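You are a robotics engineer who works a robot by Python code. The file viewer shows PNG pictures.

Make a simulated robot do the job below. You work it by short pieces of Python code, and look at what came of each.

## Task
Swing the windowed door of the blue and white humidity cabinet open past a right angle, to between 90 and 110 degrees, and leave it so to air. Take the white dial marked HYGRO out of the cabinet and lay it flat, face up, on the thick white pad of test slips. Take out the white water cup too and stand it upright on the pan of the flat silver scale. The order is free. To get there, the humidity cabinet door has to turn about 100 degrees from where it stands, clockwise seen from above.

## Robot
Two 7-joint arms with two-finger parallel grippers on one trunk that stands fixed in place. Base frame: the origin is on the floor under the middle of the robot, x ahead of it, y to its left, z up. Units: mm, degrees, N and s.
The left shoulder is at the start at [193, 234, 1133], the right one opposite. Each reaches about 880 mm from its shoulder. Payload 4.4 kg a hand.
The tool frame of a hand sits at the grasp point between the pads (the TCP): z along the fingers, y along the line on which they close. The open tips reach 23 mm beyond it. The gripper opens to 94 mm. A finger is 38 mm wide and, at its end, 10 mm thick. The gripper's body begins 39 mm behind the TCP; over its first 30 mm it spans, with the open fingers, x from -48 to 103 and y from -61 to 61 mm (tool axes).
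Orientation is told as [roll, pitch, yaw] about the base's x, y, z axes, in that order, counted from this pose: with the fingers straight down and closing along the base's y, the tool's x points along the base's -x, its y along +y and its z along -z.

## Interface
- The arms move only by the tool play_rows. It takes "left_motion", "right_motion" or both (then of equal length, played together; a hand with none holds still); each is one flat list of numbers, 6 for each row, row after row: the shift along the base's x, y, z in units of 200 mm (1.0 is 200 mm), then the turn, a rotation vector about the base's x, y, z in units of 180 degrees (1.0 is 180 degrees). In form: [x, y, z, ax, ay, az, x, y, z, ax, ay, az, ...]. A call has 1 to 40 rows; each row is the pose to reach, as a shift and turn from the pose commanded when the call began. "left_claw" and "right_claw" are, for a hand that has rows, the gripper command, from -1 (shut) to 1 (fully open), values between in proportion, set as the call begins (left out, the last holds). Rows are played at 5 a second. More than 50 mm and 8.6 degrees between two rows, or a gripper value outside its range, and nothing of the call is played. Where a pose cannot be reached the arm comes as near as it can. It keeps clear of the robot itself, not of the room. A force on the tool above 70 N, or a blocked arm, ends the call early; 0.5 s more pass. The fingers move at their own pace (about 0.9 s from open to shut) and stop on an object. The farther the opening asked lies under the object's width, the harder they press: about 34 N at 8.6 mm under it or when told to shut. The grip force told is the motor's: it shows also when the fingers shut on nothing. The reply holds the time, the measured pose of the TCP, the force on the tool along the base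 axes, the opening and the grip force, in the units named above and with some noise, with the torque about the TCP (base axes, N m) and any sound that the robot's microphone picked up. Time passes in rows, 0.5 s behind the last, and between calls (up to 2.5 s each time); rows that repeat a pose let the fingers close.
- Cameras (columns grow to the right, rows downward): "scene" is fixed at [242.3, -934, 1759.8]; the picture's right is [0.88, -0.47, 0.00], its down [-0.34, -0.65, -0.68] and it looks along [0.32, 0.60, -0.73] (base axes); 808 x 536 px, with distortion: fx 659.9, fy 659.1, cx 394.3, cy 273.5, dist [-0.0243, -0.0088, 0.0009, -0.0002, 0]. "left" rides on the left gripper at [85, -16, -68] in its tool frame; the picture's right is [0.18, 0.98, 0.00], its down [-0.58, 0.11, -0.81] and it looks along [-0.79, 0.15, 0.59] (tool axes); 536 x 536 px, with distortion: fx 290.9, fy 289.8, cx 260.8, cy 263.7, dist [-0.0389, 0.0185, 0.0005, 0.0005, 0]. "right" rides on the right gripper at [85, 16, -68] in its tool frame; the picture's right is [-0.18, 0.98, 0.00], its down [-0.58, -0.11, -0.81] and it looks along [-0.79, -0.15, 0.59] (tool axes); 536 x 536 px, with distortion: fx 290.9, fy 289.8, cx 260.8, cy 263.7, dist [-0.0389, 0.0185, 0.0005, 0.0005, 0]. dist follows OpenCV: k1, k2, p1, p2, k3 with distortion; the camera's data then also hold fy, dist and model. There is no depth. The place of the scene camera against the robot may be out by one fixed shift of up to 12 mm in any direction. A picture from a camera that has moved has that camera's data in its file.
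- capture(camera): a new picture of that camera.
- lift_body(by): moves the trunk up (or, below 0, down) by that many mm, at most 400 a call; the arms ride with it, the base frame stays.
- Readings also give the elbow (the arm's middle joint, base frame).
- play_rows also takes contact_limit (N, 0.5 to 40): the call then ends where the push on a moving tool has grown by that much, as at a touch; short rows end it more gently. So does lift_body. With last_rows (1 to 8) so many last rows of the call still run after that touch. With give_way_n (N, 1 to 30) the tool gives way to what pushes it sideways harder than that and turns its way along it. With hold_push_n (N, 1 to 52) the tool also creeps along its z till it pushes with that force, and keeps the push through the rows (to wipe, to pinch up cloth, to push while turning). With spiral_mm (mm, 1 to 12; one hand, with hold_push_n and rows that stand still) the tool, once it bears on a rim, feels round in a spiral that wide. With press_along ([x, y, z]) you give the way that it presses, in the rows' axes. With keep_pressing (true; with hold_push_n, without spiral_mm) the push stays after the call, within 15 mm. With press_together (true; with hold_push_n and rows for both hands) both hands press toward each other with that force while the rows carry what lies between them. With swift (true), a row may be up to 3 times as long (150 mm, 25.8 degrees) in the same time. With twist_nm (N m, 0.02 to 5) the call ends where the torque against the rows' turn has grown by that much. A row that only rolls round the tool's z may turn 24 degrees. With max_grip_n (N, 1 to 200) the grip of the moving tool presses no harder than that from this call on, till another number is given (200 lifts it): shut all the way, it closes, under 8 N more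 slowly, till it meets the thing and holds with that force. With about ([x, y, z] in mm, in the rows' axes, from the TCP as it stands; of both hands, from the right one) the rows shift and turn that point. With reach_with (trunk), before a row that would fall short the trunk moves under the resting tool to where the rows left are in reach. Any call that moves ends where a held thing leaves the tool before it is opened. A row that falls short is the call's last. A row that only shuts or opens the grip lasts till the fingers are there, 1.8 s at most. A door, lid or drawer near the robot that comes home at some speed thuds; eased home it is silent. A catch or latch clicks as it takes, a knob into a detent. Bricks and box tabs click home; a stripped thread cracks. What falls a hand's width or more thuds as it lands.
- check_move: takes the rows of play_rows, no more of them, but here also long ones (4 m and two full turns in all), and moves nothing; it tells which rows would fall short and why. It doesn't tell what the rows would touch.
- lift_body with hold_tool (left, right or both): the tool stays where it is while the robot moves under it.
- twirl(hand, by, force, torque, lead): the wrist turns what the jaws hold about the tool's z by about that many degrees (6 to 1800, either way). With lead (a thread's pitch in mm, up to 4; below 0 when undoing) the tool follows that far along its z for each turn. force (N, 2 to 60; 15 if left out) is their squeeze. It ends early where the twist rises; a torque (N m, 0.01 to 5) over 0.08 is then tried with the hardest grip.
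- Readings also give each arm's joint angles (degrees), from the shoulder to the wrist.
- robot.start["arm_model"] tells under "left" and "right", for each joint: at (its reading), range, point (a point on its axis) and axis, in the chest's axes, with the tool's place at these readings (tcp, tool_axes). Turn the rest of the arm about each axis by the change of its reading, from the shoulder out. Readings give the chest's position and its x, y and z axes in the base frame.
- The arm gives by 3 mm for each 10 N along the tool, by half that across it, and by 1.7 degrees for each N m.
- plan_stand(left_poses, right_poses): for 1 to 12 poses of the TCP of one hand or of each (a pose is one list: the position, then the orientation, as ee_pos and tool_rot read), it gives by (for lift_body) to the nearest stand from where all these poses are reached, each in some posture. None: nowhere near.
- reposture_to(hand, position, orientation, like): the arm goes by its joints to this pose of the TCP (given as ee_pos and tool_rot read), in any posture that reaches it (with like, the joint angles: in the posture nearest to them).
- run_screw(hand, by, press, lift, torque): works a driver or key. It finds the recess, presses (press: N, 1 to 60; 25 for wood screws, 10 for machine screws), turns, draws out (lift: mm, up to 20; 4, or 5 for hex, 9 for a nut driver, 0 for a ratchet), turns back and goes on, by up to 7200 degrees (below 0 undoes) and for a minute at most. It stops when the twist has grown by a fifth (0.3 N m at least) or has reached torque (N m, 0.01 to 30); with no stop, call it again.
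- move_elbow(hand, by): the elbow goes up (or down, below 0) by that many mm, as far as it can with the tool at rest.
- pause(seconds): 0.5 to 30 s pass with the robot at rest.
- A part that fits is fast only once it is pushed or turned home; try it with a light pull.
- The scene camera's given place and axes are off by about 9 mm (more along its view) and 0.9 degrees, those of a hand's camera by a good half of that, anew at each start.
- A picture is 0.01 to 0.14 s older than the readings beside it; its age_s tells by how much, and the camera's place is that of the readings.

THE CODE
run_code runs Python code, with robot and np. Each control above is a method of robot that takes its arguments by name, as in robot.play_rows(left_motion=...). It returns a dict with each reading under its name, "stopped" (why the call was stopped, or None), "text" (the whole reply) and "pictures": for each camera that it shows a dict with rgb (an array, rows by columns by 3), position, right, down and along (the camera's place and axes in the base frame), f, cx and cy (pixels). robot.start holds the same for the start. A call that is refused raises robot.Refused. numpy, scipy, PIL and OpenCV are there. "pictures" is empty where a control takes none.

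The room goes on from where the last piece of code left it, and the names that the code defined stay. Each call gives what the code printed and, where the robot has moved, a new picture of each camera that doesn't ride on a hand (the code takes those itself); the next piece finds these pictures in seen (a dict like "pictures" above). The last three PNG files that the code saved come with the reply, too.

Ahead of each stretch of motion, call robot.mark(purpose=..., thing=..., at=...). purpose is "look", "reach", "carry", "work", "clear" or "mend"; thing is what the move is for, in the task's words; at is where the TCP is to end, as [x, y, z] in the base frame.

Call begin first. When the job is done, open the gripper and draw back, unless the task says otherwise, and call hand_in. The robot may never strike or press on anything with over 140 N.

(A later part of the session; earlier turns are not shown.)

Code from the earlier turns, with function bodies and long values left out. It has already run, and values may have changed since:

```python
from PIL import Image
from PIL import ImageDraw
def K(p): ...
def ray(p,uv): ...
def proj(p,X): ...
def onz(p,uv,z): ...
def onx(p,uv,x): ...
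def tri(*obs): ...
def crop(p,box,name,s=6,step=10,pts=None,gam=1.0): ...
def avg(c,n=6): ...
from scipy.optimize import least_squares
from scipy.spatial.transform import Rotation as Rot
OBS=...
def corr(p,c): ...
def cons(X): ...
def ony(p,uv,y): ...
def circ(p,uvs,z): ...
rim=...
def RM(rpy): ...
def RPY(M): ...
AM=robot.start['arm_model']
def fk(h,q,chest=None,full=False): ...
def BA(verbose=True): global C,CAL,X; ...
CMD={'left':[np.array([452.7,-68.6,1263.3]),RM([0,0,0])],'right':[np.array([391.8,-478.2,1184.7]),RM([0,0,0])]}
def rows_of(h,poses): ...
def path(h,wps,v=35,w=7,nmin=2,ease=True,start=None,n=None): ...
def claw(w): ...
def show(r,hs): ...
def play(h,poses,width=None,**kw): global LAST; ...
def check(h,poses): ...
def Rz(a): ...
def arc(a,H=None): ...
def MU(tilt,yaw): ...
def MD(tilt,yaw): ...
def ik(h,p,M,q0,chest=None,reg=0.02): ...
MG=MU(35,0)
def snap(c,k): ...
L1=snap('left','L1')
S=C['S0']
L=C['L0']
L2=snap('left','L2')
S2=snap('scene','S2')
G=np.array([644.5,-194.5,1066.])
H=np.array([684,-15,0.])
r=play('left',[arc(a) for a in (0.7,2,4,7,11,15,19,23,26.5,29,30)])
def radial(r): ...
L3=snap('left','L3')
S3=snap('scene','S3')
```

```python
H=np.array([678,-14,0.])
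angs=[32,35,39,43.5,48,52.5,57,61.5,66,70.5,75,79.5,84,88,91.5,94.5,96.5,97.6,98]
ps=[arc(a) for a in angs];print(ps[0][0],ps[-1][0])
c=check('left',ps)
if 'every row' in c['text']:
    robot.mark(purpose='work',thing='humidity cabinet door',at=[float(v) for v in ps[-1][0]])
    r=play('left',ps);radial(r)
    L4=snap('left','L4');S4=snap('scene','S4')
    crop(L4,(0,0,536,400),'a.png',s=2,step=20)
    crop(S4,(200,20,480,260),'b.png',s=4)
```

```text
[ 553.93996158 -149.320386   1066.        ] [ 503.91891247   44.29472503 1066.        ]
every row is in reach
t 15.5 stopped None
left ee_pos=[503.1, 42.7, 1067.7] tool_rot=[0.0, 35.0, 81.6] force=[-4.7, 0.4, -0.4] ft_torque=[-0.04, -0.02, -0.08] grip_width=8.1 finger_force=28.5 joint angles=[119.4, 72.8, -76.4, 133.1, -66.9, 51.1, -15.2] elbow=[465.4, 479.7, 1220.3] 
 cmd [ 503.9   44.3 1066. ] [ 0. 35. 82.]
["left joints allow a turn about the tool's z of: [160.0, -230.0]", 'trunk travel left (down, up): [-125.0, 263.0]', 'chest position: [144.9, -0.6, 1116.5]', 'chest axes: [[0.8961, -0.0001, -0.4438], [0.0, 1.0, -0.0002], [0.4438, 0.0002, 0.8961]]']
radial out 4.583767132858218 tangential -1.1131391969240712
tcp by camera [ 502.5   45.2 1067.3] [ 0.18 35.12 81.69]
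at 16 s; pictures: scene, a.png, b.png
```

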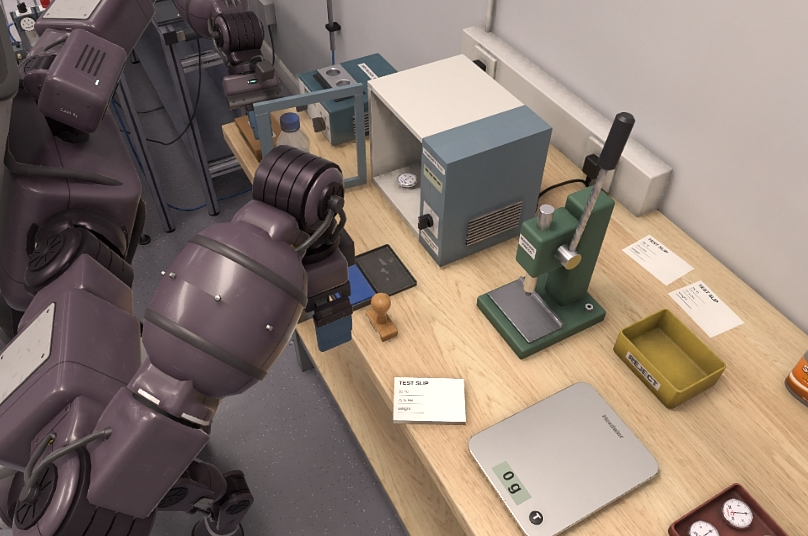

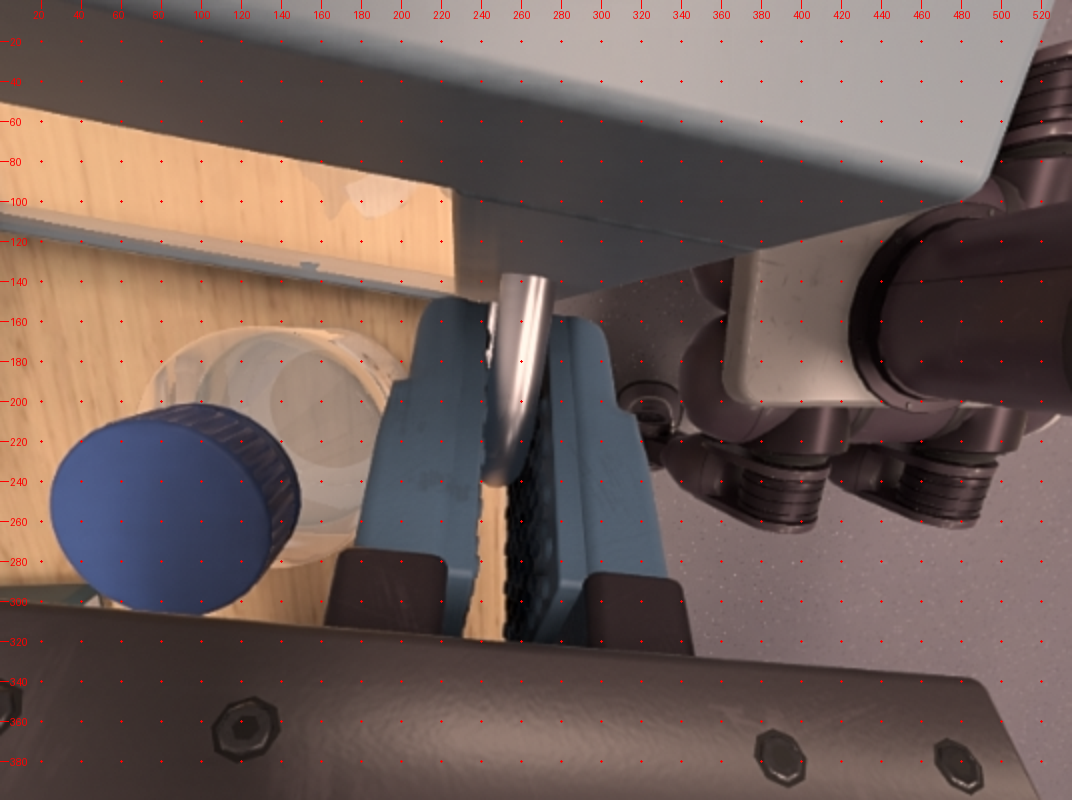

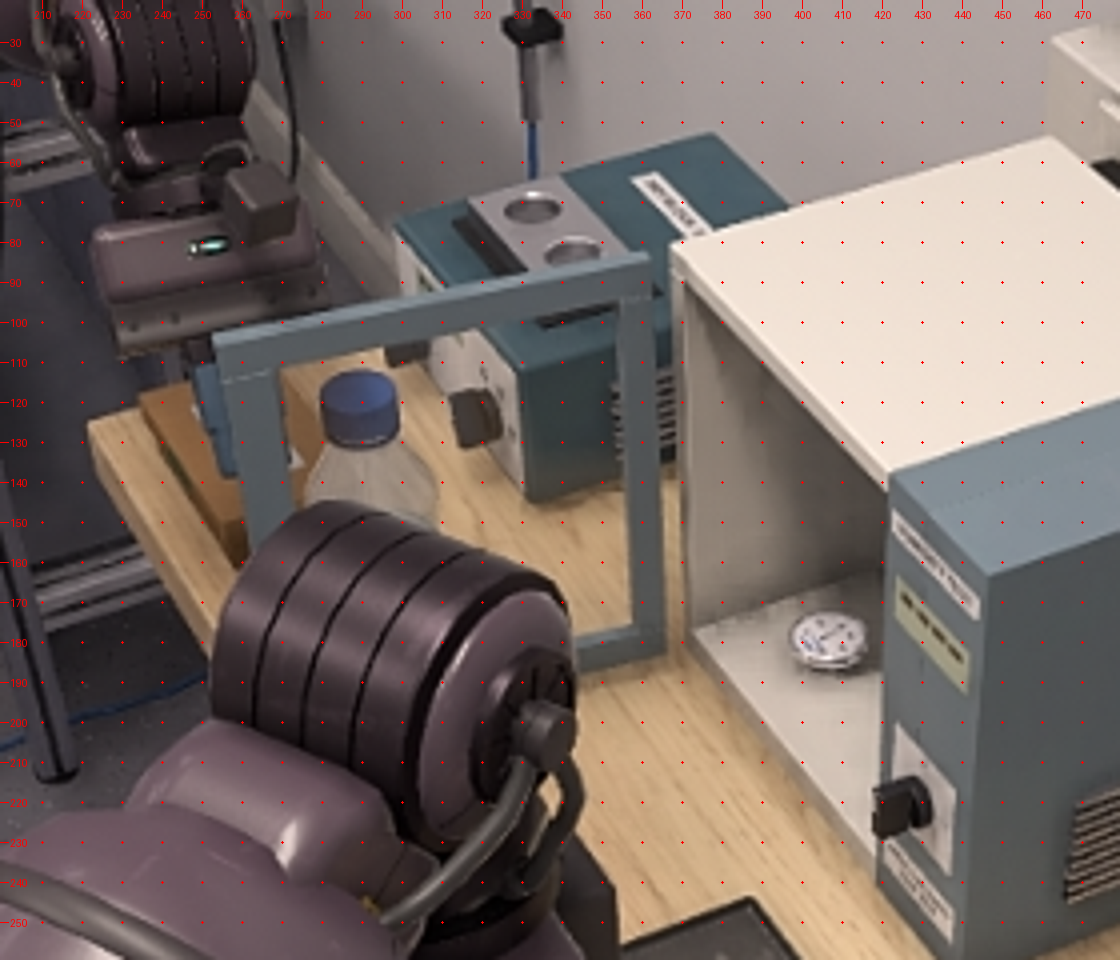

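```python
a=onz(S,(252.8,102.8),1131.8);b=onz(S,(361.2,82.3),1131.8);print(a,b,np.degrees(np.arctan2(-(a-b)[0],-(a-b)[1])))
p,M=CMD['left'];end=p+[15,115,140]
ps=[(p+[-.6,0,0],M)]*3+path('left',[(p-50*M[:,2],M),(end,M)],v=30)
c=check('left',ps)
if 'every row' in c['text']:
    robot.mark(purpose='clear',thing='humidity cabinet door',at=[float(v) for v in end])
    r=play('left',ps,width=26)
    L5=snap('left','L5');S5=snap('scene','S5')
    crop(L5,(0,0,536,400),'a.png',s=2,step=20)
    crop(S5,(360,150,440,250),'b.png',s=10)
```

```text
[ 490.01392105   16.62367068 1131.8       ] [ 679.67878664  -13.58247737 1131.8       ] 99.04896740766918
every row is in reach
t 19.0 stopped None
left ee_pos=[522.6, 157.2, 1204.0] tool_rot=[0.0, 35.0, 81.6] force=[1.0, -0.9, 0.3] ft_torque=[-0.04, 0.0, 0.01] grip_width=25.7 finger_force=0.1 joint angles=[124.1, 90.3, -64.5, 123.1, -41.8, 72.5, -33.5] elbow=[372.6, 543.3, 1249.5] 
 cmd [ 518.9  159.3 1206. ] [ 0. 35. 82.]
["left joints allow a turn about the tool's z of: [170.0, -210.0]", 'trunk travel left (down, up): [-125.0, 263.0]', 'chest position: [146.1, -0.1, 1116.8]', 'chest axes: [[0.8949, 0.0001, -0.4463], [-0.0001, 1.0, 0.0001], [0.4463, 0.0, 0.8949]]']
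tcp by camera [ 520.7  158.2 1204.7] [ 0.2  35.08 81.85]
at 19 s; pictures: scene, a.png, b.png
```

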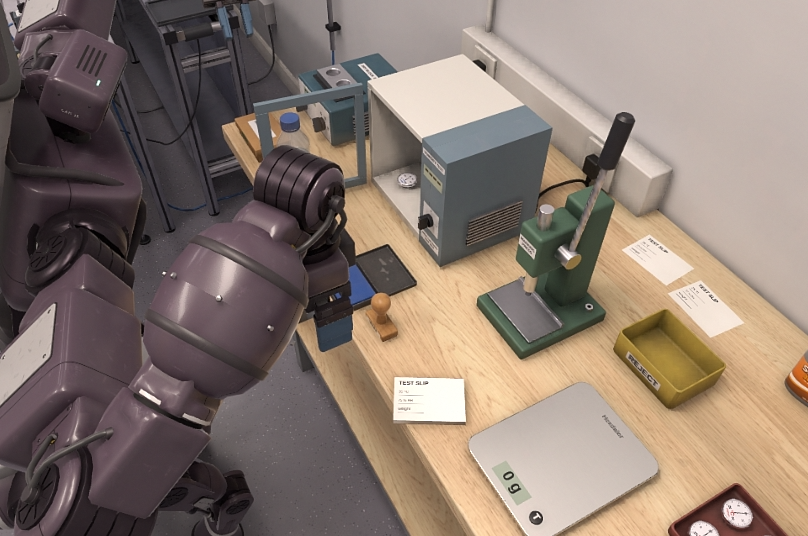

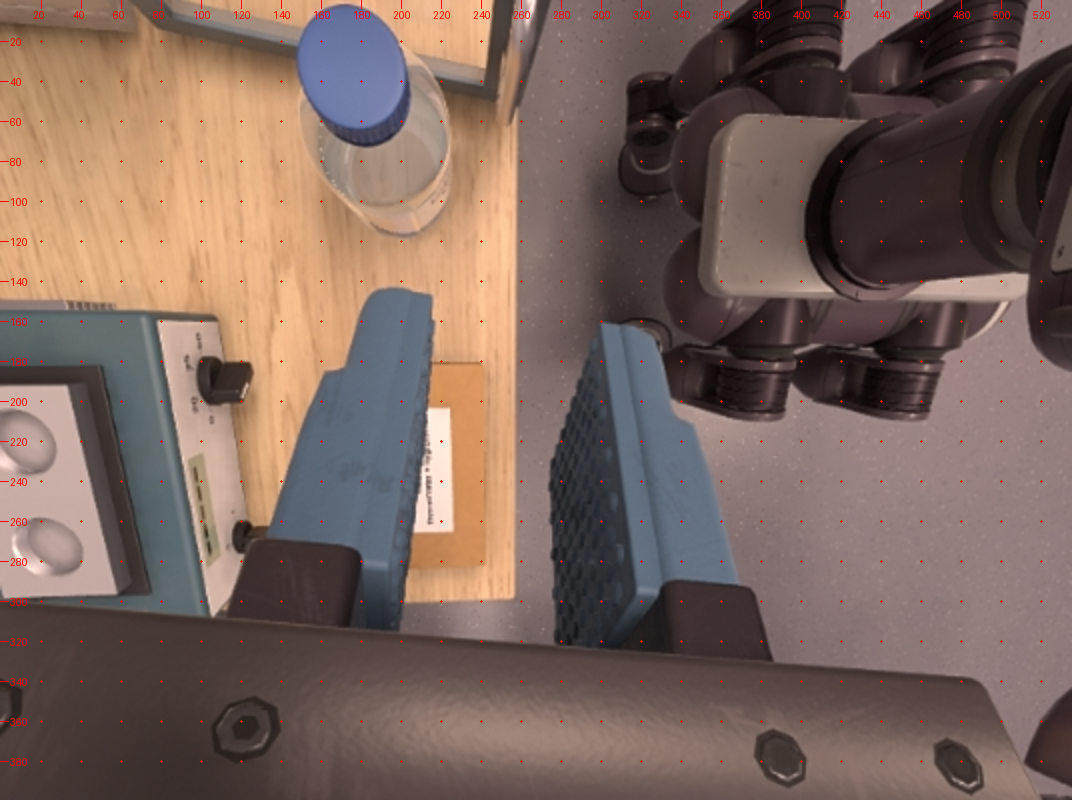

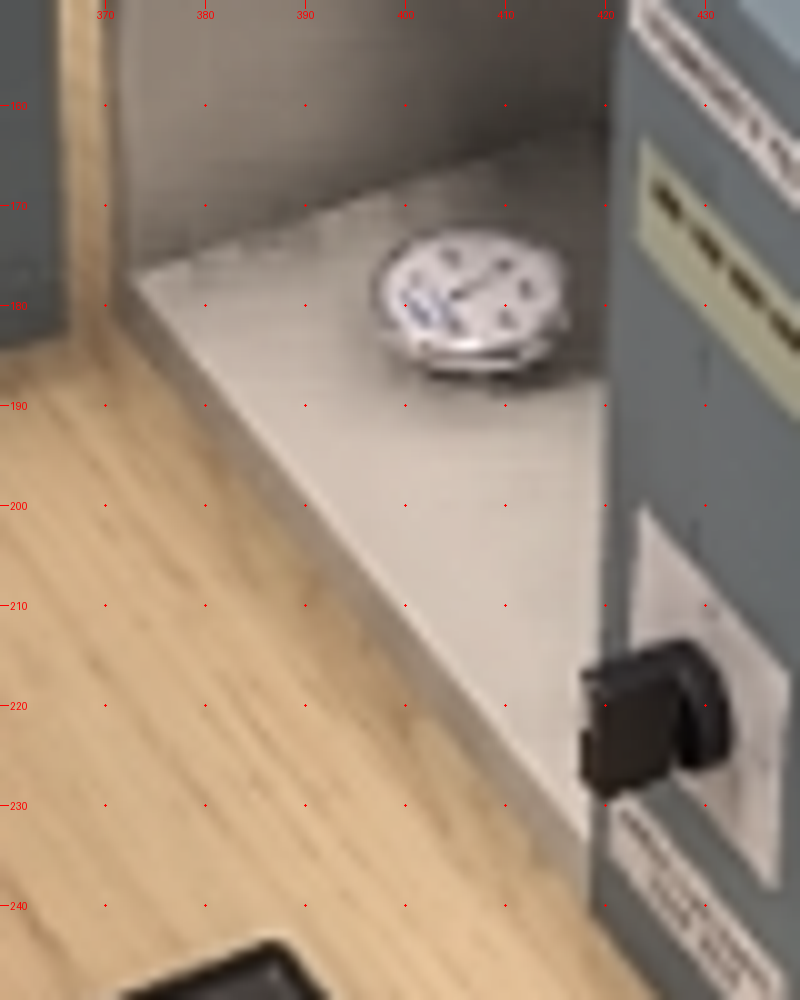

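```python
print('floor edge',[onx(S,uv,690.5).round(1) for uv in [(372.3,177.3),(400,210.5),(418.3,233),(370.3,180.5),(418.3,240.5)]])
print('top',[onx(S,uv,690.5).round(1) for uv in [(370.5,91),(421.5,142.5),(422,137.5)]])
print('dial',tri((S,(406.7,178.3)),(L,(225.7,204.5))))
dS=[(397.3,178.5),(400,174),(407,172.4),(413,174),(416,178),(413,182.5),(406,184.5),(400,183)]
dL=[(215.3,204),(218,198),(226,196),(233,199),(236.3,206),(233,211),(226,213),(219,210.5)]
for z in (925,930,935): print(z,circ(S,dS,z),circ(L,dL,z))
for z in (915,920):
    print(z,'back',onz(L,(242,249.5),z).round(1),onz(L,(157,240),z).round(1),'cupfoot',circ(L,[(163,198),(167,194.5),(173,193.5),(181,195),(188,200),(191.5,207)],z))
for z in (970,975,980,985): print(z,circ(L,rim,z))
crop(L1,(0,0,260,120),'a.png',s=5)
Rb=avg('right');crop(Rb,(400,100,536,300),'b.png',s=5)
```

```text
floor edge [array([690.5, -23. , 921. ]), array([ 690.5, -137.6,  923.1]), array([ 690.5, -206.8,  923. ]), array([690.5, -13.2, 905.8]), array([ 690.5, -207.7,  904.7])]
top [array([ 690.5,  -27.5, 1118.7]), array([ 690.5, -207.3, 1123.3]), array([ 690.5, -208.3, 1133.6])]
dial (array([740.7, -72.8, 934.5]), [0.1, 0.1])
925 (array([746.1, -62.5]), np.float64(18.6), np.float64(0.39)) (array([749.8, -72.5]), np.float64(19.9), np.float64(0.6))
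930 (array([743.1, -67.8]), np.float64(18.5), np.float64(0.39)) (array([745.1, -72.6]), np.float64(19.6), np.float64(0.6))
935 (array([740. , -73.2]), np.float64(18.4), np.float64(0.38)) (array([740.5, -72.7]), np.float64(19.4), np.float64(0.59))
915 back [885.5 -24.2 915. ] [ 886.5 -208.2  915. ] cupfoot (array([ 776.1, -162.8]), np.float64(27.3), np.float64(0.35))
920 back [879.3 -24.9 920. ] [ 880.3 -206.6  920. ] cupfoot (array([ 771.3, -161.8]), np.float64(26.9), np.float64(0.35))
970 (array([ 773.2, -162.5]), np.float64(29.9), np.float64(0.44))
975 (array([ 767.7, -161.3]), np.float64(29.5), np.float64(0.44))
980 (array([ 762.2, -160.2]), np.float64(29.1), np.float64(0.43))
985 (array([ 756.6, -159. ]), np.float64(28.7), np.float64(0.42))
at 19 s; pictures: a.png, b.png
```

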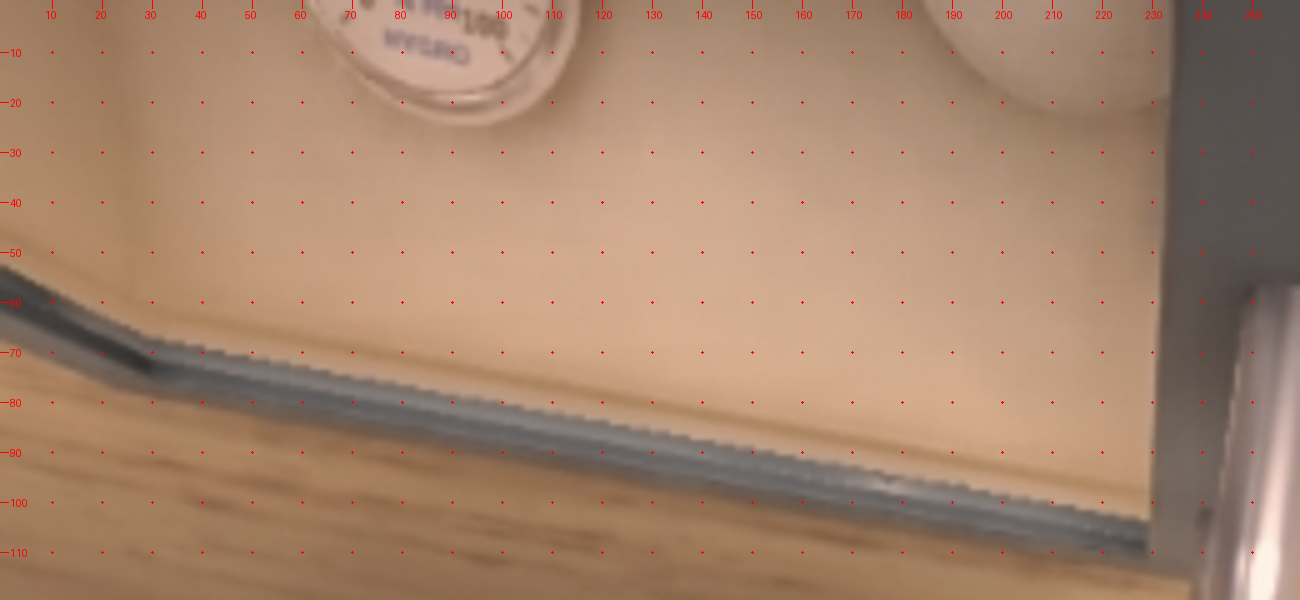

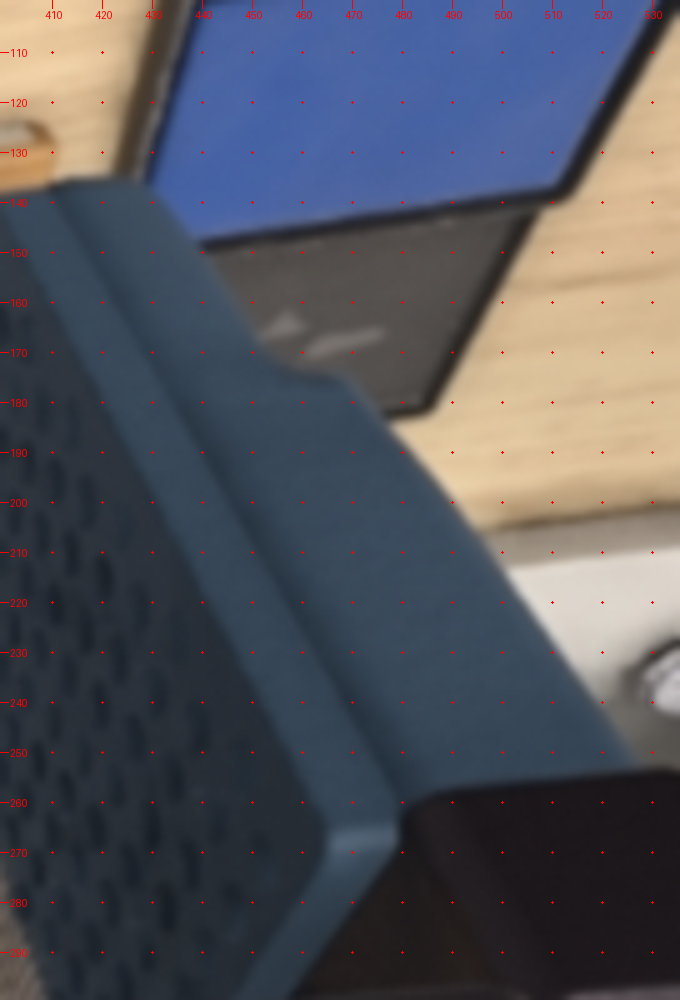

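```python
import itertools
def boxes(w,h):
    s=1 if h=='right' else -1;g=w/2
    B={'palm':((-26,26),(-53,53),(-100,-39)),'box':((-48,-25),(-22,22),(-105,-62)),'cam':((72,106),(s*16-17,s*16+17),(-95,-55)),'flange':((-38,38),(-38,38),(-125,-100))}
    for k in (1,-1):
        B['tip%d'%k]=((-19,19),tuple(sorted((k*g,k*(g+10)))),(3,23));B['fin%d'%k]=((-19,19),tuple(sorted((k*g,k*(g+14)))),(-39,3))
    return B
def draw_hand(p,c,box,name,T,M,w,h,s=5):
    crop(p,box,name,s=s,step=20,gam=.7);im=Image.open(name);d=ImageDraw.Draw(im)
    for k,b in boxes(w,h).items():
        if c is not S and k[:3] not in ('tip','fin'): continue
        V=np.array(list(itertools.product(*b)));uv=(proj(c,V@M.T+T)-box[:2]+.5)*s
        for i in range(8):
            for j in (1,2,4):
                if i&j==0: d.line([tuple(uv[i]),tuple(uv[i|j])],fill=(0,255,0))
    im.save(name)
draw_hand(S2,S,(300,60,440,220),'a.png',np.array([645.4,-195,1067]),MG,8.1,'left',6)
draw_hand(S4,S,(190,0,310,150),'b.png',np.array([502.5,45.2,1067.3]),Rz(-98.3)@MG,8.1,'left',6)
draw_hand(L1,C['L1'],(40,110,440,350),'c.png',np.array([613.8,-197.2,1112.5]),RM([0.25,34.83,-179.91]),44.3,'left',3)
p0,M0=CMD['right']
for sg in (1,-1):
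    Mc=MU(70,-25);dc=Rz(-25)@[1,0,0];Gc=np.array([769,-161.5,966])-14*dc;pre=Gc-105*dc+[0,0,25]
    yawend=-25+180*sg
    wps=[(p0+(pre-p0)*t,Rz(yawend*t)@RM([0,70*t,0])) for t in np.linspace(0,1,13)[1:]]
    ps=wps+[(Gc,Mc),(pre,Mc),([580,-250,1070],Mc),([590,-500,1070],Mc),([630,-675,962],Mc),([570,-500,1080],MU(55,0)),([640,-110,1000],MU(42,18)),([738,-74,954],MU(42,18)),([640,-110,1000],MU(42,18)),([570,-350,1070],MU(42,10)),([540,-510,941],MU(42,0))]
    check('right',ps)
    q=robot.start['right_joint angles']
    for i,(p,M) in enumerate(ps):
        q,e=ik('right',p,M,q)
        if i>=11: print('   ',q.round(),round(e,1),fk('right',q,full=True)[2][3].round())
```

```text
right hand would fall short: row 8, 9, 10, 11, 12, 13, 14, 15, 18, 19, 20, 21, 22, 23 (row 8: joint 2, 6 at its end (1 is at the shoulder); short by 10.0 mm and 3.0 degrees; another posture of the arm reaches the last pose; with reach_with the robot looks for a place from which the rows are in reach)
    [-66. 147.  87. 128.  23. -85. -66.] 71.7 [ 447. -464. 1183.]
    [-66. 147.  83. 113.  21. -71. -68.] 69.5 [ 446. -465. 1181.]
    [-66. 147.  87. 128.  23. -85. -66.] 71.7 [ 447. -464. 1183.]
    [ -61.  134.   89.  142.   29. -104.  -68.] 0.0 [ 389. -516. 1215.]
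    [-66.  97.  81. 130.  19. -57. -82.] 0.0 [ 165. -603. 1225.]
    [-66. 104.  58.  99. -10. -30. -53.] 0.0 [ 205. -602. 1212.]
    [ -66.   89.   86.  125.   66.  -32. -135.] 0.1 [ 110. -600. 1229.]
    [ -61.  145.   90.  123.   53.  -60. -102.] 0.0 [ 440. -466. 1204.]
    [ -66.  147.   87.  110.   52.  -39. -110.] 59.4 [ 447. -464. 1183.]
    [ -60.  146.   88.  123.   54.  -59. -102.] 0.0 [ 440. -464. 1210.]
    [ -59.  103.   90.  133.   73.  -51. -130.] 0.0 [ 206. -598. 1226.]
    [ -66.   93.   67.  124.   56.  -28. -130.] 0.0 [ 137. -604. 1218.]
right hand would fall short: row 8, 9, 10, 11, 12, 13, 14, 15, 16, 17, 18, 19, 20, 21, 22, 23 (row 8: joint 7 at its end (1 is at the shoulder); short by 28.0 mm and 12.0 degrees; another posture of the arm reaches the last pose; with reach_with the robot looks for a place from which the rows are in reach)
    [-66. 147.  71. 129. 164.  84. 126.] 116.9 [ 445. -467. 1175.]
    [-66. 147.  69. 113. 164.  68. 132.] 111.5 [ 445. -468. 1174.]
    [-66. 147.  71. 129. 164.  84. 126.] 116.9 [ 445. -467. 1175.]
    [-66. 131.  71. 144. 164. 100. 118.] 88.1 [ 372. -535. 1196.]
    [-66.  96.  69. 130. 164.  52. 121.] 54.8 [ 153. -604. 1219.]
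    [-66. 104.  57.  98. 164.  30. 133.] 6.1 [ 205. -602. 1211.]
    [-66.  87.  74. 123. 164.   7. 119.] 63.8 [  95. -600. 1222.]
    [-22. 147.  34. 125. 164.  16. 154.] 79.1 [ 395. -441. 1326.]
    [-53. 147.  62. 108. 164.  15. 140.] 102.5 [ 442. -456. 1222.]
    [-22. 147.  34. 125. 164.  16. 154.] 79.1 [ 395. -441. 1326.]
    [ 33. 147. -27. 135. 164.   1. 153.] 25.2 [ 212. -465. 1407.]
    [ 26. 136. -46. 128. 156.  13. 148.] 0.0 [ 236. -524. 1348.]
at 19 s; pictures: scene, a.png, b.png, c.png
```

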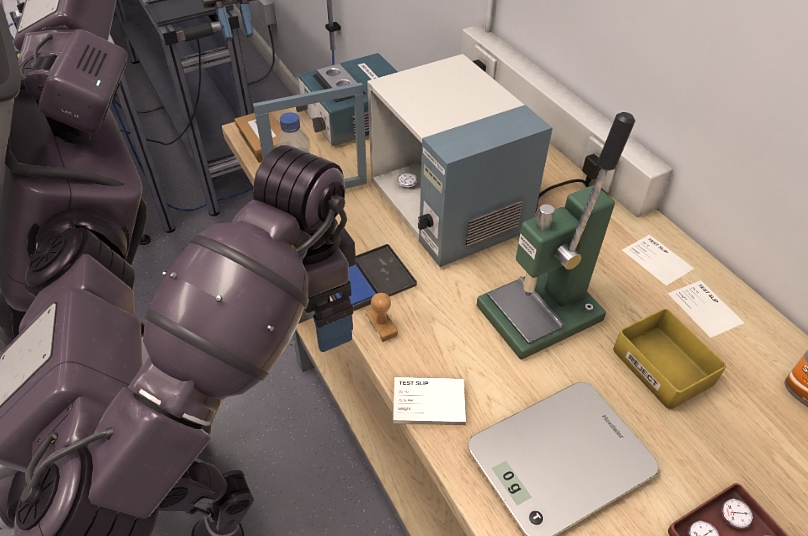

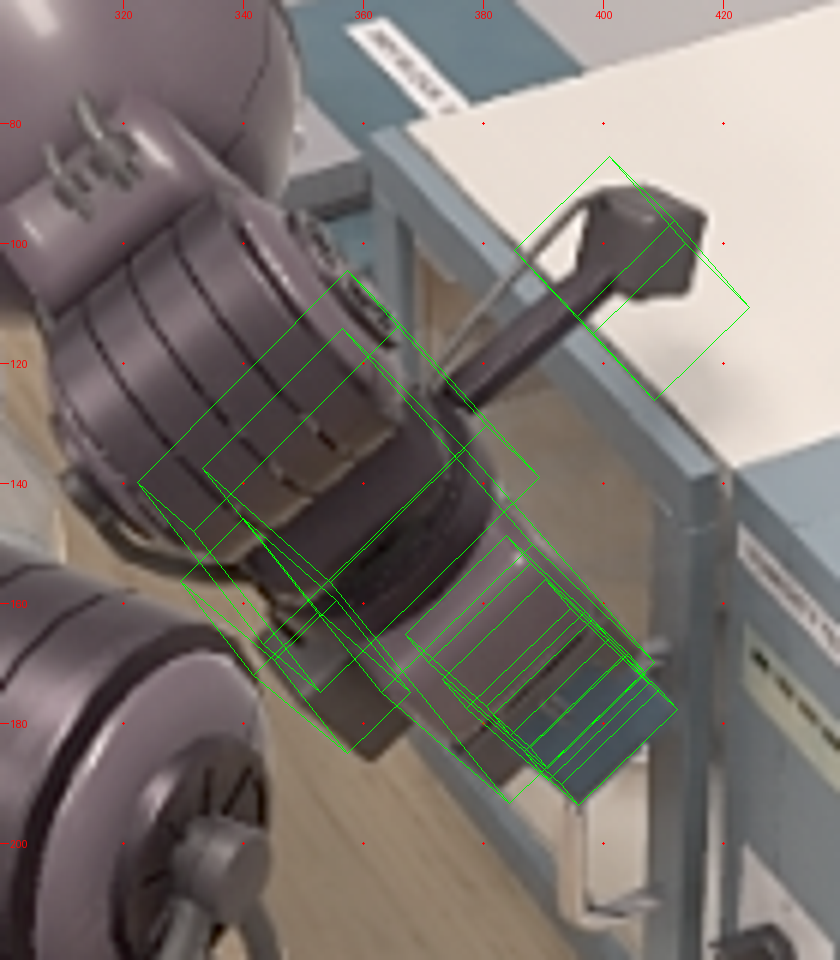

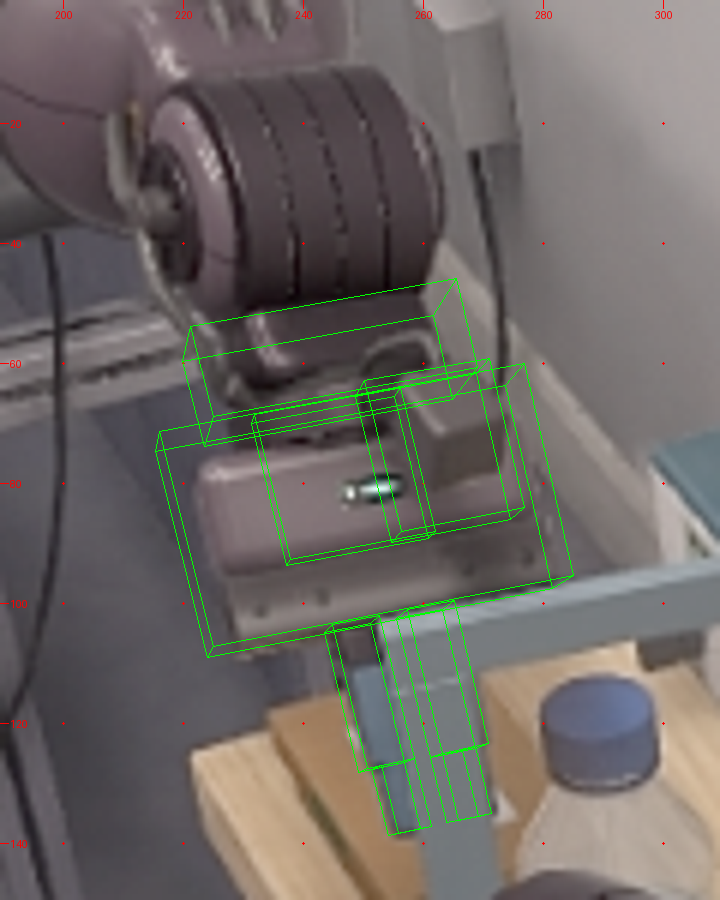

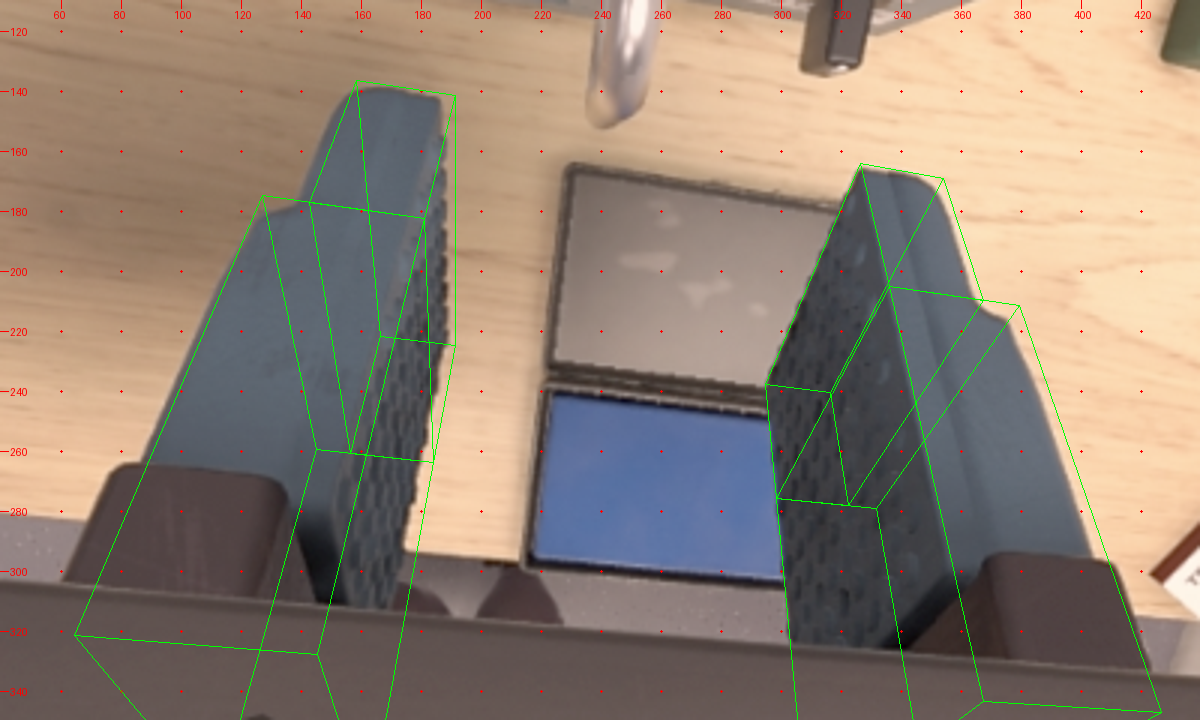

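```python
def ik_e(h,p,M,q0,ez):
    rg=np.array(AM[h]['range']);q0=np.clip(np.array(q0,float),rg[:,0]+.01,rg[:,1]-.01)
    def f(q):
        a,B,pts,_=fk(h,q,full=True);return np.r_[a-p,np.degrees(Rot.from_matrix(B@M.T).as_rotvec())*3,.2*(pts[3][2]-ez)]
    s=least_squares(f,q0,bounds=(rg[:,0],rg[:,1]));return s.x,np.linalg.norm(s.fun[:6])
Mc=MU(70,-22)
tg={'view':([600,-165,1020],MU(75,-15)),'cup':([756,-156,966],Mc),'mid':([580,-330,1070],MU(70,-10)),'scale':([630,-675,962],MU(70,-10)),'dial':([738,-74,954],MU(42,18)),'pad':([540,-510,941],MU(42,0))}
for seed in ([90,40,-50,120,90,-80,-60],[90,40,-50,120,-90,80,100]):
  for ez in (1000,1100,1200):
    print('ez',ez)
    for k,(p,M) in tg.items():
        q,e=ik_e('right',np.array(p),M,seed,ez);print('  ',k,q.round(),round(e,1),fk('right',q,full=True)[2][[3,5]].round().tolist())
```

```text
ez 1000
   view [  78.   58.  -55.  143.   -2. -115.  -96.] 0.0 [[465.0, -465.0, 1000.0], [449.0, -124.0, 1062.0]]
   cup [ 83.  51. -58. 112.   2. -98. -93.] 0.0 [[495.0, -424.0, 1000.0], [615.0, -99.0, 1021.0]]
   mid [  35.   75.    6.  144.   28.  -83. -116.] 19.8 [[279.0, -589.0, 1005.0], [449.0, -314.0, 1132.0]]
   scale [  -0.   71.   30.   97.   57.  -25. -163.] 0.0 [[137.0, -602.0, 1000.0], [480.0, -649.0, 1017.0]]
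   dial [  83.   50.  -48.  110.   41.  -78. -127.] 0.0 [[499.0, -418.0, 1000.0], [635.0, -107.0, 1074.0]]
   pad [  -7.   68.   37.  126.   62.  -62. -158.] 0.0 [[102.0, -598.0, 1000.0], [432.0, -510.0, 1061.0]]
ez 1100
   view [  97.   64.  -76.  144.    8. -114.  -77.] 0.0 [[488.0, -467.0, 1100.0], [449.0, -124.0, 1062.0]]
   cup [101.  57. -82. 112.  14. -95. -75.] 0.0 [[518.0, -423.0, 1100.0], [615.0, -99.0, 1021.0]]
   mid [  30.   91.    4.  144.   29.  -74. -101.] 18.9 [[260.0, -608.0, 1105.0], [446.0, -317.0, 1133.0]]
   scale [ -16.   86.   27.   97.   32.  -12. -121.] 0.0 [[144.0, -619.0, 1100.0], [480.0, -649.0, 1017.0]]
   dial [ 100.   58.  -72.  110.   48.  -65. -114.] 0.0 [[513.0, -431.0, 1100.0], [635.0, -107.0, 1074.0]]
   pad [ -25.   81.   41.  125.   63.  -46. -148.] 0.0 [[103.0, -615.0, 1100.0], [432.0, -510.0, 1061.0]]
ez 1200
   view [ 120.   65. -102.  144.   17. -110.  -58.] 0.0 [[500.0, -439.0, 1200.0], [449.0, -124.0, 1062.0]]
   cup [ 122.   55. -109.  112.   25.  -89.  -57.] 0.0 [[530.0, -384.0, 1200.0], [615.0, -99.0, 1021.0]]
   mid [-66. 111.  87. 143.  19. -70. -79.] 0.2 [[256.0, -588.0, 1222.0], [430.0, -303.0, 1125.0]]
   scale [-53. 101.  46.  95. -46. -15. -26.] 0.0 [[188.0, -607.0, 1200.0], [480.0, -649.0, 1017.0]]
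   dial [ 121.   59.  -99.  111.   50.  -52. -100.] 0.0 [[518.0, -409.0, 1200.0], [635.0, -107.0, 1074.0]]
   pad [ 122.  130. -120.  128.   58.  -30. -138.] 0.0 [[125.0, -597.0, 1200.0], [432.0, -510.0, 1061.0]]
ez 1000
   view [  95.   64.  -70.  143. -164.  115.  101.] 17.8 [[488.0, -466.0, 1094.0], [454.0, -121.0, 1081.0]]
   cup [  97.   56.  -76.  112. -164.   96.  101.] 10.2 [[515.0, -425.0, 1081.0], [619.0, -98.0, 1031.0]]
   mid [  35.   75.    6.  144. -152.   83.   64.] 19.8 [[279.0, -589.0, 1005.0], [449.0, -314.0, 1132.0]]
   scale [  -0.   71.   30.   97. -123.   25.   17.] 0.0 [[137.0, -602.0, 1000.0], [480.0, -649.0, 1017.0]]
   dial [  83.   50.  -48.  110. -139.   78.   53.] 0.0 [[499.0, -418.0, 1000.0], [635.0, -107.0, 1074.0]]
   pad [  -7.   68.   37.  126. -118.   62.   22.] 0.0 [[102.0, -598.0, 1000.0], [432.0, -510.0, 1061.0]]
ez 1100
   view [ 106.   65.  -84.  143. -164.  113.  110.] 8.3 [[495.0, -458.0, 1140.0], [451.0, -121.0, 1070.0]]
   cup [ 103.   57.  -85.  112. -164.   95.  107.] 1.3 [[520.0, -420.0, 1110.0], [615.0, -99.0, 1023.0]]
   mid [  30.   91.    4.  144. -151.   74.   79.] 18.9 [[260.0, -608.0, 1105.0], [446.0, -317.0, 1133.0]]
   scale [ -16.   86.   27.   97. -148.   12.   59.] 0.0 [[144.0, -619.0, 1100.0], [480.0, -649.0, 1017.0]]
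   dial [ 100.   58.  -72.  110. -132.   65.   66.] 0.0 [[513.0, -431.0, 1100.0], [635.0, -108.0, 1074.0]]
   pad [ -25.   81.   41.  125. -117.   46.   32.] 0.0 [[103.0, -615.0, 1100.0], [432.0, -510.0, 1061.0]]
ez 1200
   view [ 120.   65. -102.  144. -163.  110.  122.] 0.0 [[500.0, -439.0, 1200.0], [449.0, -124.0, 1062.0]]
   cup [ 122.   55. -109.  112. -155.   89.  123.] 0.0 [[530.0, -384.0, 1200.0], [615.0, -99.0, 1021.0]]
   mid [ -66.  111.   87.  143. -161.   70.  101.] 0.2 [[256.0, -588.0, 1222.0], [430.0, -303.0, 1125.0]]
   scale [ -26.   92.   31.   96. -164.    9.   82.] 7.1 [[158.0, -617.0, 1145.0], [482.0, -650.0, 1026.0]]
   dial [ 121.   59.  -99.  111. -130.   52.   80.] 0.0 [[518.0, -409.0, 1200.0], [635.0, -108.0, 1074.0]]
   pad [ -56.   92.   60.  124. -122.   31.   46.] 0.0 [[129.0, -608.0, 1200.0], [432.0, -510.0, 1061.0]]
at 19 s; pictures: none, as the robot has not moved
```

```python
def PS(p,M): return [float(v) for v in list(p)+list(RPY(M))]
for x in (600,580,550,500,450,420,400):
    print(x,robot.plan_stand(right_poses=[PS([x,-280,1070],MU(70,-10))])['text'])
for z in (1950,2000,2050,2100,2150):
    print(z,[robot.plan_stand(right_poses=[PS([x,-400,z],RM([180,0,0]))])['text'] for x in (50,250)])
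print(robot.plan_stand(right_poses=[PS(p,M) for p,M in tg.values()]+[PS([500,-280,1070],MU(70,-10))])['text'])
```

```text
600 by: 0.0
580 by: 100.0
550 by: 100.0
500 by: 100.0
450 by: 200.0
420 by: 200.0
400 by: None
1950 ['by: 200.0', 'by: 200.0']
2000 ['by: 200.0', 'by: 200.0']
2050 ['by: 200.0', 'by: 200.0']
2100 ['by: 200.0', 'by: 200.0']
2150 ['by: 200.0', 'by: None']
by: 100.0
at 19 s; pictures: scene
```

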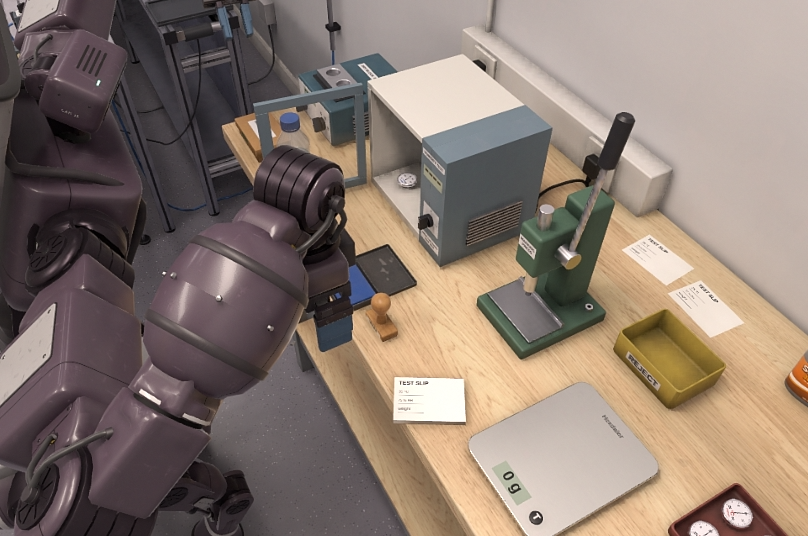

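```python
robot.mark(purpose='reach',thing='white water cup',at=[756.,-156.,966.])
r=robot.lift_body(by=100,hold_tool='right');LAST=r
for h in ('left','right'): CMD[h]=[np.array(r[h+'_ee_pos']),RM(r[h+'_tool_rot'])]
show(r,['left','right'])
R1=snap('right','R1')
```

```text
t 21.3 stopped None
left ee_pos=[520.6, 158.2, 1305.7] tool_rot=[-0.1, 35.1, 82.1] force=[0.3, -0.4, -0.9] ft_torque=[0.0, 0.0, -0.04] grip_width=25.7 finger_force=0.1 joint angles=[85.8, 70.5, -39.8, 109.5, -54.3, 85.4, -31.1] elbow=[366.3, 514.1, 1280.7] 
 cmd [ 520.6  158.2 1305.7] [-0.1 35.1 82.1]
right ee_pos=[391.6, -479.2, 1183.0] tool_rot=[0.0, -0.1, 0.0] force=[0.8, -0.1, 0.6] ft_torque=[0.01, 0.01, -0.02] grip_width=94.0 finger_force=0.1 joint angles=[-54.1, 98.5, 73.4, 120.0, 107.3, -93.7, 26.8] elbow=[72.6, -606.3, 1315.4] 
 cmd [ 391.6 -479.2 1183. ] [ 0.  -0.1  0. ]
['trunk travel left (down, up): [-225.0, 163.0]', 'chest position: [70.2, 0.2, 1216.0]', 'chest axes: [[0.9881, 0.0, -0.1541], [0.0, 1.0, 0.0001], [0.1541, -0.0001, 0.9881]]']
tcp by camera [ 391.5 -478.5 1184.1] [0.01 0.04 0.  ]
at 21 s; pictures: scene
```

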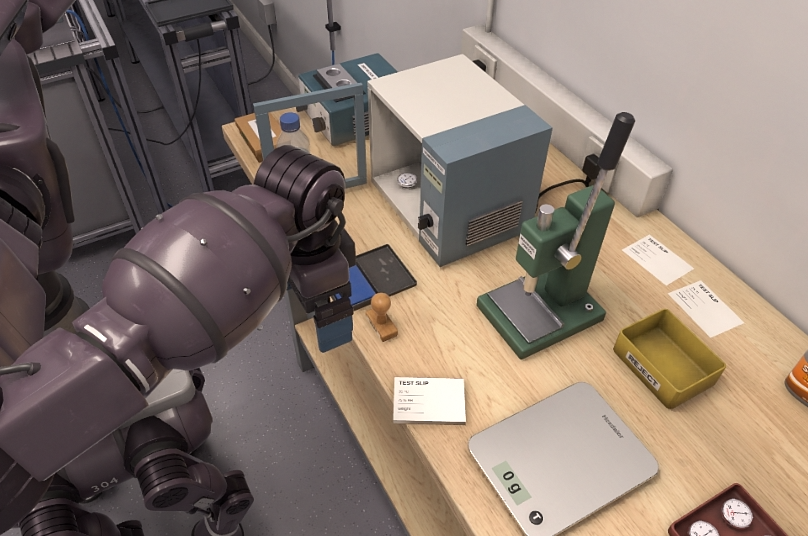

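```python
CH=(r['chest position'],r['chest axes'])
def ik_e(h,p,M,q0,ez):
    rg=np.array(AM[h]['range']);q0=np.clip(np.array(q0,float),rg[:,0]+.01,rg[:,1]-.01)
    def f(q):
        a,B,pts,_=fk(h,q,CH,full=True);return np.r_[a-p,np.degrees(Rot.from_matrix(B@M.T).as_rotvec())*3,.2*(pts[3][2]-ez)]
    s=least_squares(f,q0,bounds=(rg[:,0],rg[:,1]));return s.x,np.linalg.norm(s.fun[:6])
tg['view']=([600,-175,1030],MU(76,-15))
for ez in (1020,1080,1150):
    print('ez',ez)
    for k,(p,M) in tg.items():
        q,e=ik_e('right',np.array(p),M,[60,40,-30,120,20,-80,-90],ez);print('  ',k,q.round(),round(e,1),fk('right',q,CH,full=True)[2][[3,5]].round().tolist())
qv,e=ik_e('right',np.array(tg['view'][0]),tg['view'][1],[60,40,-30,120,20,-80,-90],1110)
q0=np.array(r['right_joint angles']);print(qv.round())
for t in np.linspace(0,1,11):
    a,B,pts,_=fk('right',q0+(qv-q0)*t,CH,full=True);print(round(t,1),a.round(),B[:,2].round(2),'cam',(a+B@[95,16,-75]).round(),pts[[3,5]].round().tolist())
p0,M0=CMD['right'];pre=np.array(tg['view'][0])
wps=[(p0+(pre-p0)*t,Rz(165*t)@RM([0,76*t,0])) for t in np.linspace(0,1,13)[1:]]
check('right',wps+[(np.array(tg[k][0]),tg[k][1]) for k in ('cup','view','mid','scale')])
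check('right',path('right',[tg['view']],w=14)+[(np.array(tg[k][0]),tg[k][1]) for k in ('cup','view','mid','scale')])
```

```text
ez 1020
   view [  47.   47.  -52.  125.  -17.  -94. -100.] 0.0 [[341.0, -461.0, 1020.0], [448.0, -134.0, 1069.0]]
   cup [ 57.  33. -52.  88. -12. -80. -97.] 0.0 [[400.0, -372.0, 1020.0], [615.0, -99.0, 1021.0]]
   mid [  22.   58.  -15.  133.    5.  -73. -119.] 0.0 [[207.0, -548.0, 1020.0], [430.0, -304.0, 1125.0]]
   scale [   9.   61.    5.   81.   53.  -20. -172.] 2.1 [[142.0, -571.0, 1033.0], [480.0, -646.0, 1017.0]]
   dial [  57.   31.  -43.   88.   31.  -67. -143.] 0.0 [[405.0, -361.0, 1020.0], [635.0, -107.0, 1074.0]]
   pad [   0.   59.    9.  111.   49.  -59. -164.] 0.0 [[92.0, -567.0, 1020.0], [432.0, -510.0, 1061.0]]
ez 1080
   view [ 58.  52. -65. 126. -11. -97. -89.] 0.0 [[371.0, -472.0, 1080.0], [448.0, -134.0, 1069.0]]
   cup [ 67.  39. -68.  89.  -3. -82. -85.] 0.0 [[428.0, -385.0, 1080.0], [615.0, -99.0, 1021.0]]
   mid [  27.   68.  -24.  133.    5.  -72. -107.] 0.0 [[218.0, -575.0, 1080.0], [430.0, -304.0, 1125.0]]
   scale [  10.   70.   -6.   80.   46.  -13. -154.] 0.0 [[143.0, -592.0, 1080.0], [480.0, -649.0, 1017.0]]
   dial [  66.   39.  -58.   89.   38.  -60. -132.] 0.0 [[428.0, -386.0, 1080.0], [635.0, -107.0, 1074.0]]
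   pad [  -1.   70.    1.  111.   51.  -50. -154.] 0.0 [[96.0, -596.0, 1080.0], [432.0, -510.0, 1061.0]]
ez 1150
   view [ 71.  56. -81. 126.  -5. -99. -76.] 0.0 [[402.0, -469.0, 1150.0], [448.0, -134.0, 1069.0]]
   cup [ 79.  42. -87.  89.   8. -81. -71.] 0.0 [[454.0, -378.0, 1150.0], [615.0, -99.0, 1021.0]]
   mid [ 37.  78. -39. 133.   5. -71. -94.] 0.0 [[235.0, -589.0, 1150.0], [430.0, -304.0, 1125.0]]
   scale [ 16.  82. -28.  80. -18.  -8. -74.] 0.0 [[162.0, -609.0, 1150.0], [480.0, -649.0, 1017.0]]
   dial [  78.   43.  -77.   89.   43.  -52. -120.] 0.0 [[449.0, -391.0, 1150.0], [635.0, -107.0, 1074.0]]
   pad [   0.   82.   -9.  111.   51.  -40. -143.] 0.0 [[113.0, -614.0, 1150.0], [432.0, -510.0, 1061.0]]
[ 63.  54. -72. 126.  -8. -98. -83.]
0.0 [ 393. -479. 1184.] [-0.  0. -1.] cam [ 298. -463. 1259.] [[72.0, -607.0, 1314.0], [393.0, -479.0, 1346.0]]
0.1 [ 392. -518. 1150.] [ 0.04 -0.11 -0.99] cam [ 293. -508. 1220.] [[58.0, -613.0, 1282.0], [385.0, -501.0, 1311.0]]
0.2 [ 396. -543. 1111.] [ 0.07 -0.2  -0.98] cam [ 296. -542. 1180.] [[56.0, -618.0, 1242.0], [385.0, -511.0, 1269.0]]
0.3 [ 410. -551. 1068.] [ 0.1  -0.27 -0.96] cam [ 311. -563. 1140.] [[66.0, -619.0, 1200.0], [394.0, -507.0, 1224.0]]
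0.4 [ 434. -539. 1029.] [ 0.15 -0.34 -0.93] cam [ 342. -566. 1104.] [[90.0, -616.0, 1158.0], [410.0, -485.0, 1179.0]]
0.5 [ 467. -509.  997.] [ 0.22 -0.4  -0.89] cam [ 386. -549. 1078.] [[125.0, -608.0, 1122.0], [431.0, -445.0, 1141.0]]
0.6 [ 505. -462.  977.] [ 0.33 -0.44 -0.83] cam [ 438. -511. 1066.] [[171.0, -593.0, 1094.0], [452.0, -390.0, 1112.0]]
0.7 [ 544. -400.  971.] [ 0.47 -0.47 -0.75] cam [ 491. -450. 1070.] [[224.0, -571.0, 1077.0], [467.0, -324.0, 1093.0]]
0.8 [ 576. -328.  981.] [ 0.64 -0.45 -0.62] cam [ 533. -369. 1088.] [[280.0, -544.0, 1074.0], [472.0, -255.0, 1082.0]]
0.9 [ 596. -251. 1002.] [ 0.81 -0.38 -0.45] cam [ 554. -275. 1114.] [[335.0, -511.0, 1085.0], [465.0, -189.0, 1075.0]]
1.0 [ 600. -175. 1030.] [ 0.94 -0.25 -0.24] cam [ 548. -178. 1140.] [[385.0, -473.0, 1110.0], [448.0, -134.0, 1069.0]]
right hand would fall short: row 7, 8, 9, 10, 11, 12, 13, 14, 15, 16 (row 7: joint 1, 2 at its end (1 is at the shoulder); short by 9.0 mm and 4.0 degrees; another posture of the arm reaches the last pose; with reach_with the robot looks for a place from which the rows are in reach)
right hand would fall short: row 10, 11, 12, 13, 14, 15, 16, 17, 18, 19, 20 (row 10: joint 1, 2 at its end (1 is at the shoulder); short by 23.0 mm and 10.0 degrees; another posture of the arm reaches the last pose; with reach_with the robot looks for a place from which the rows are in reach)
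at 21 s; pictures: scene
```

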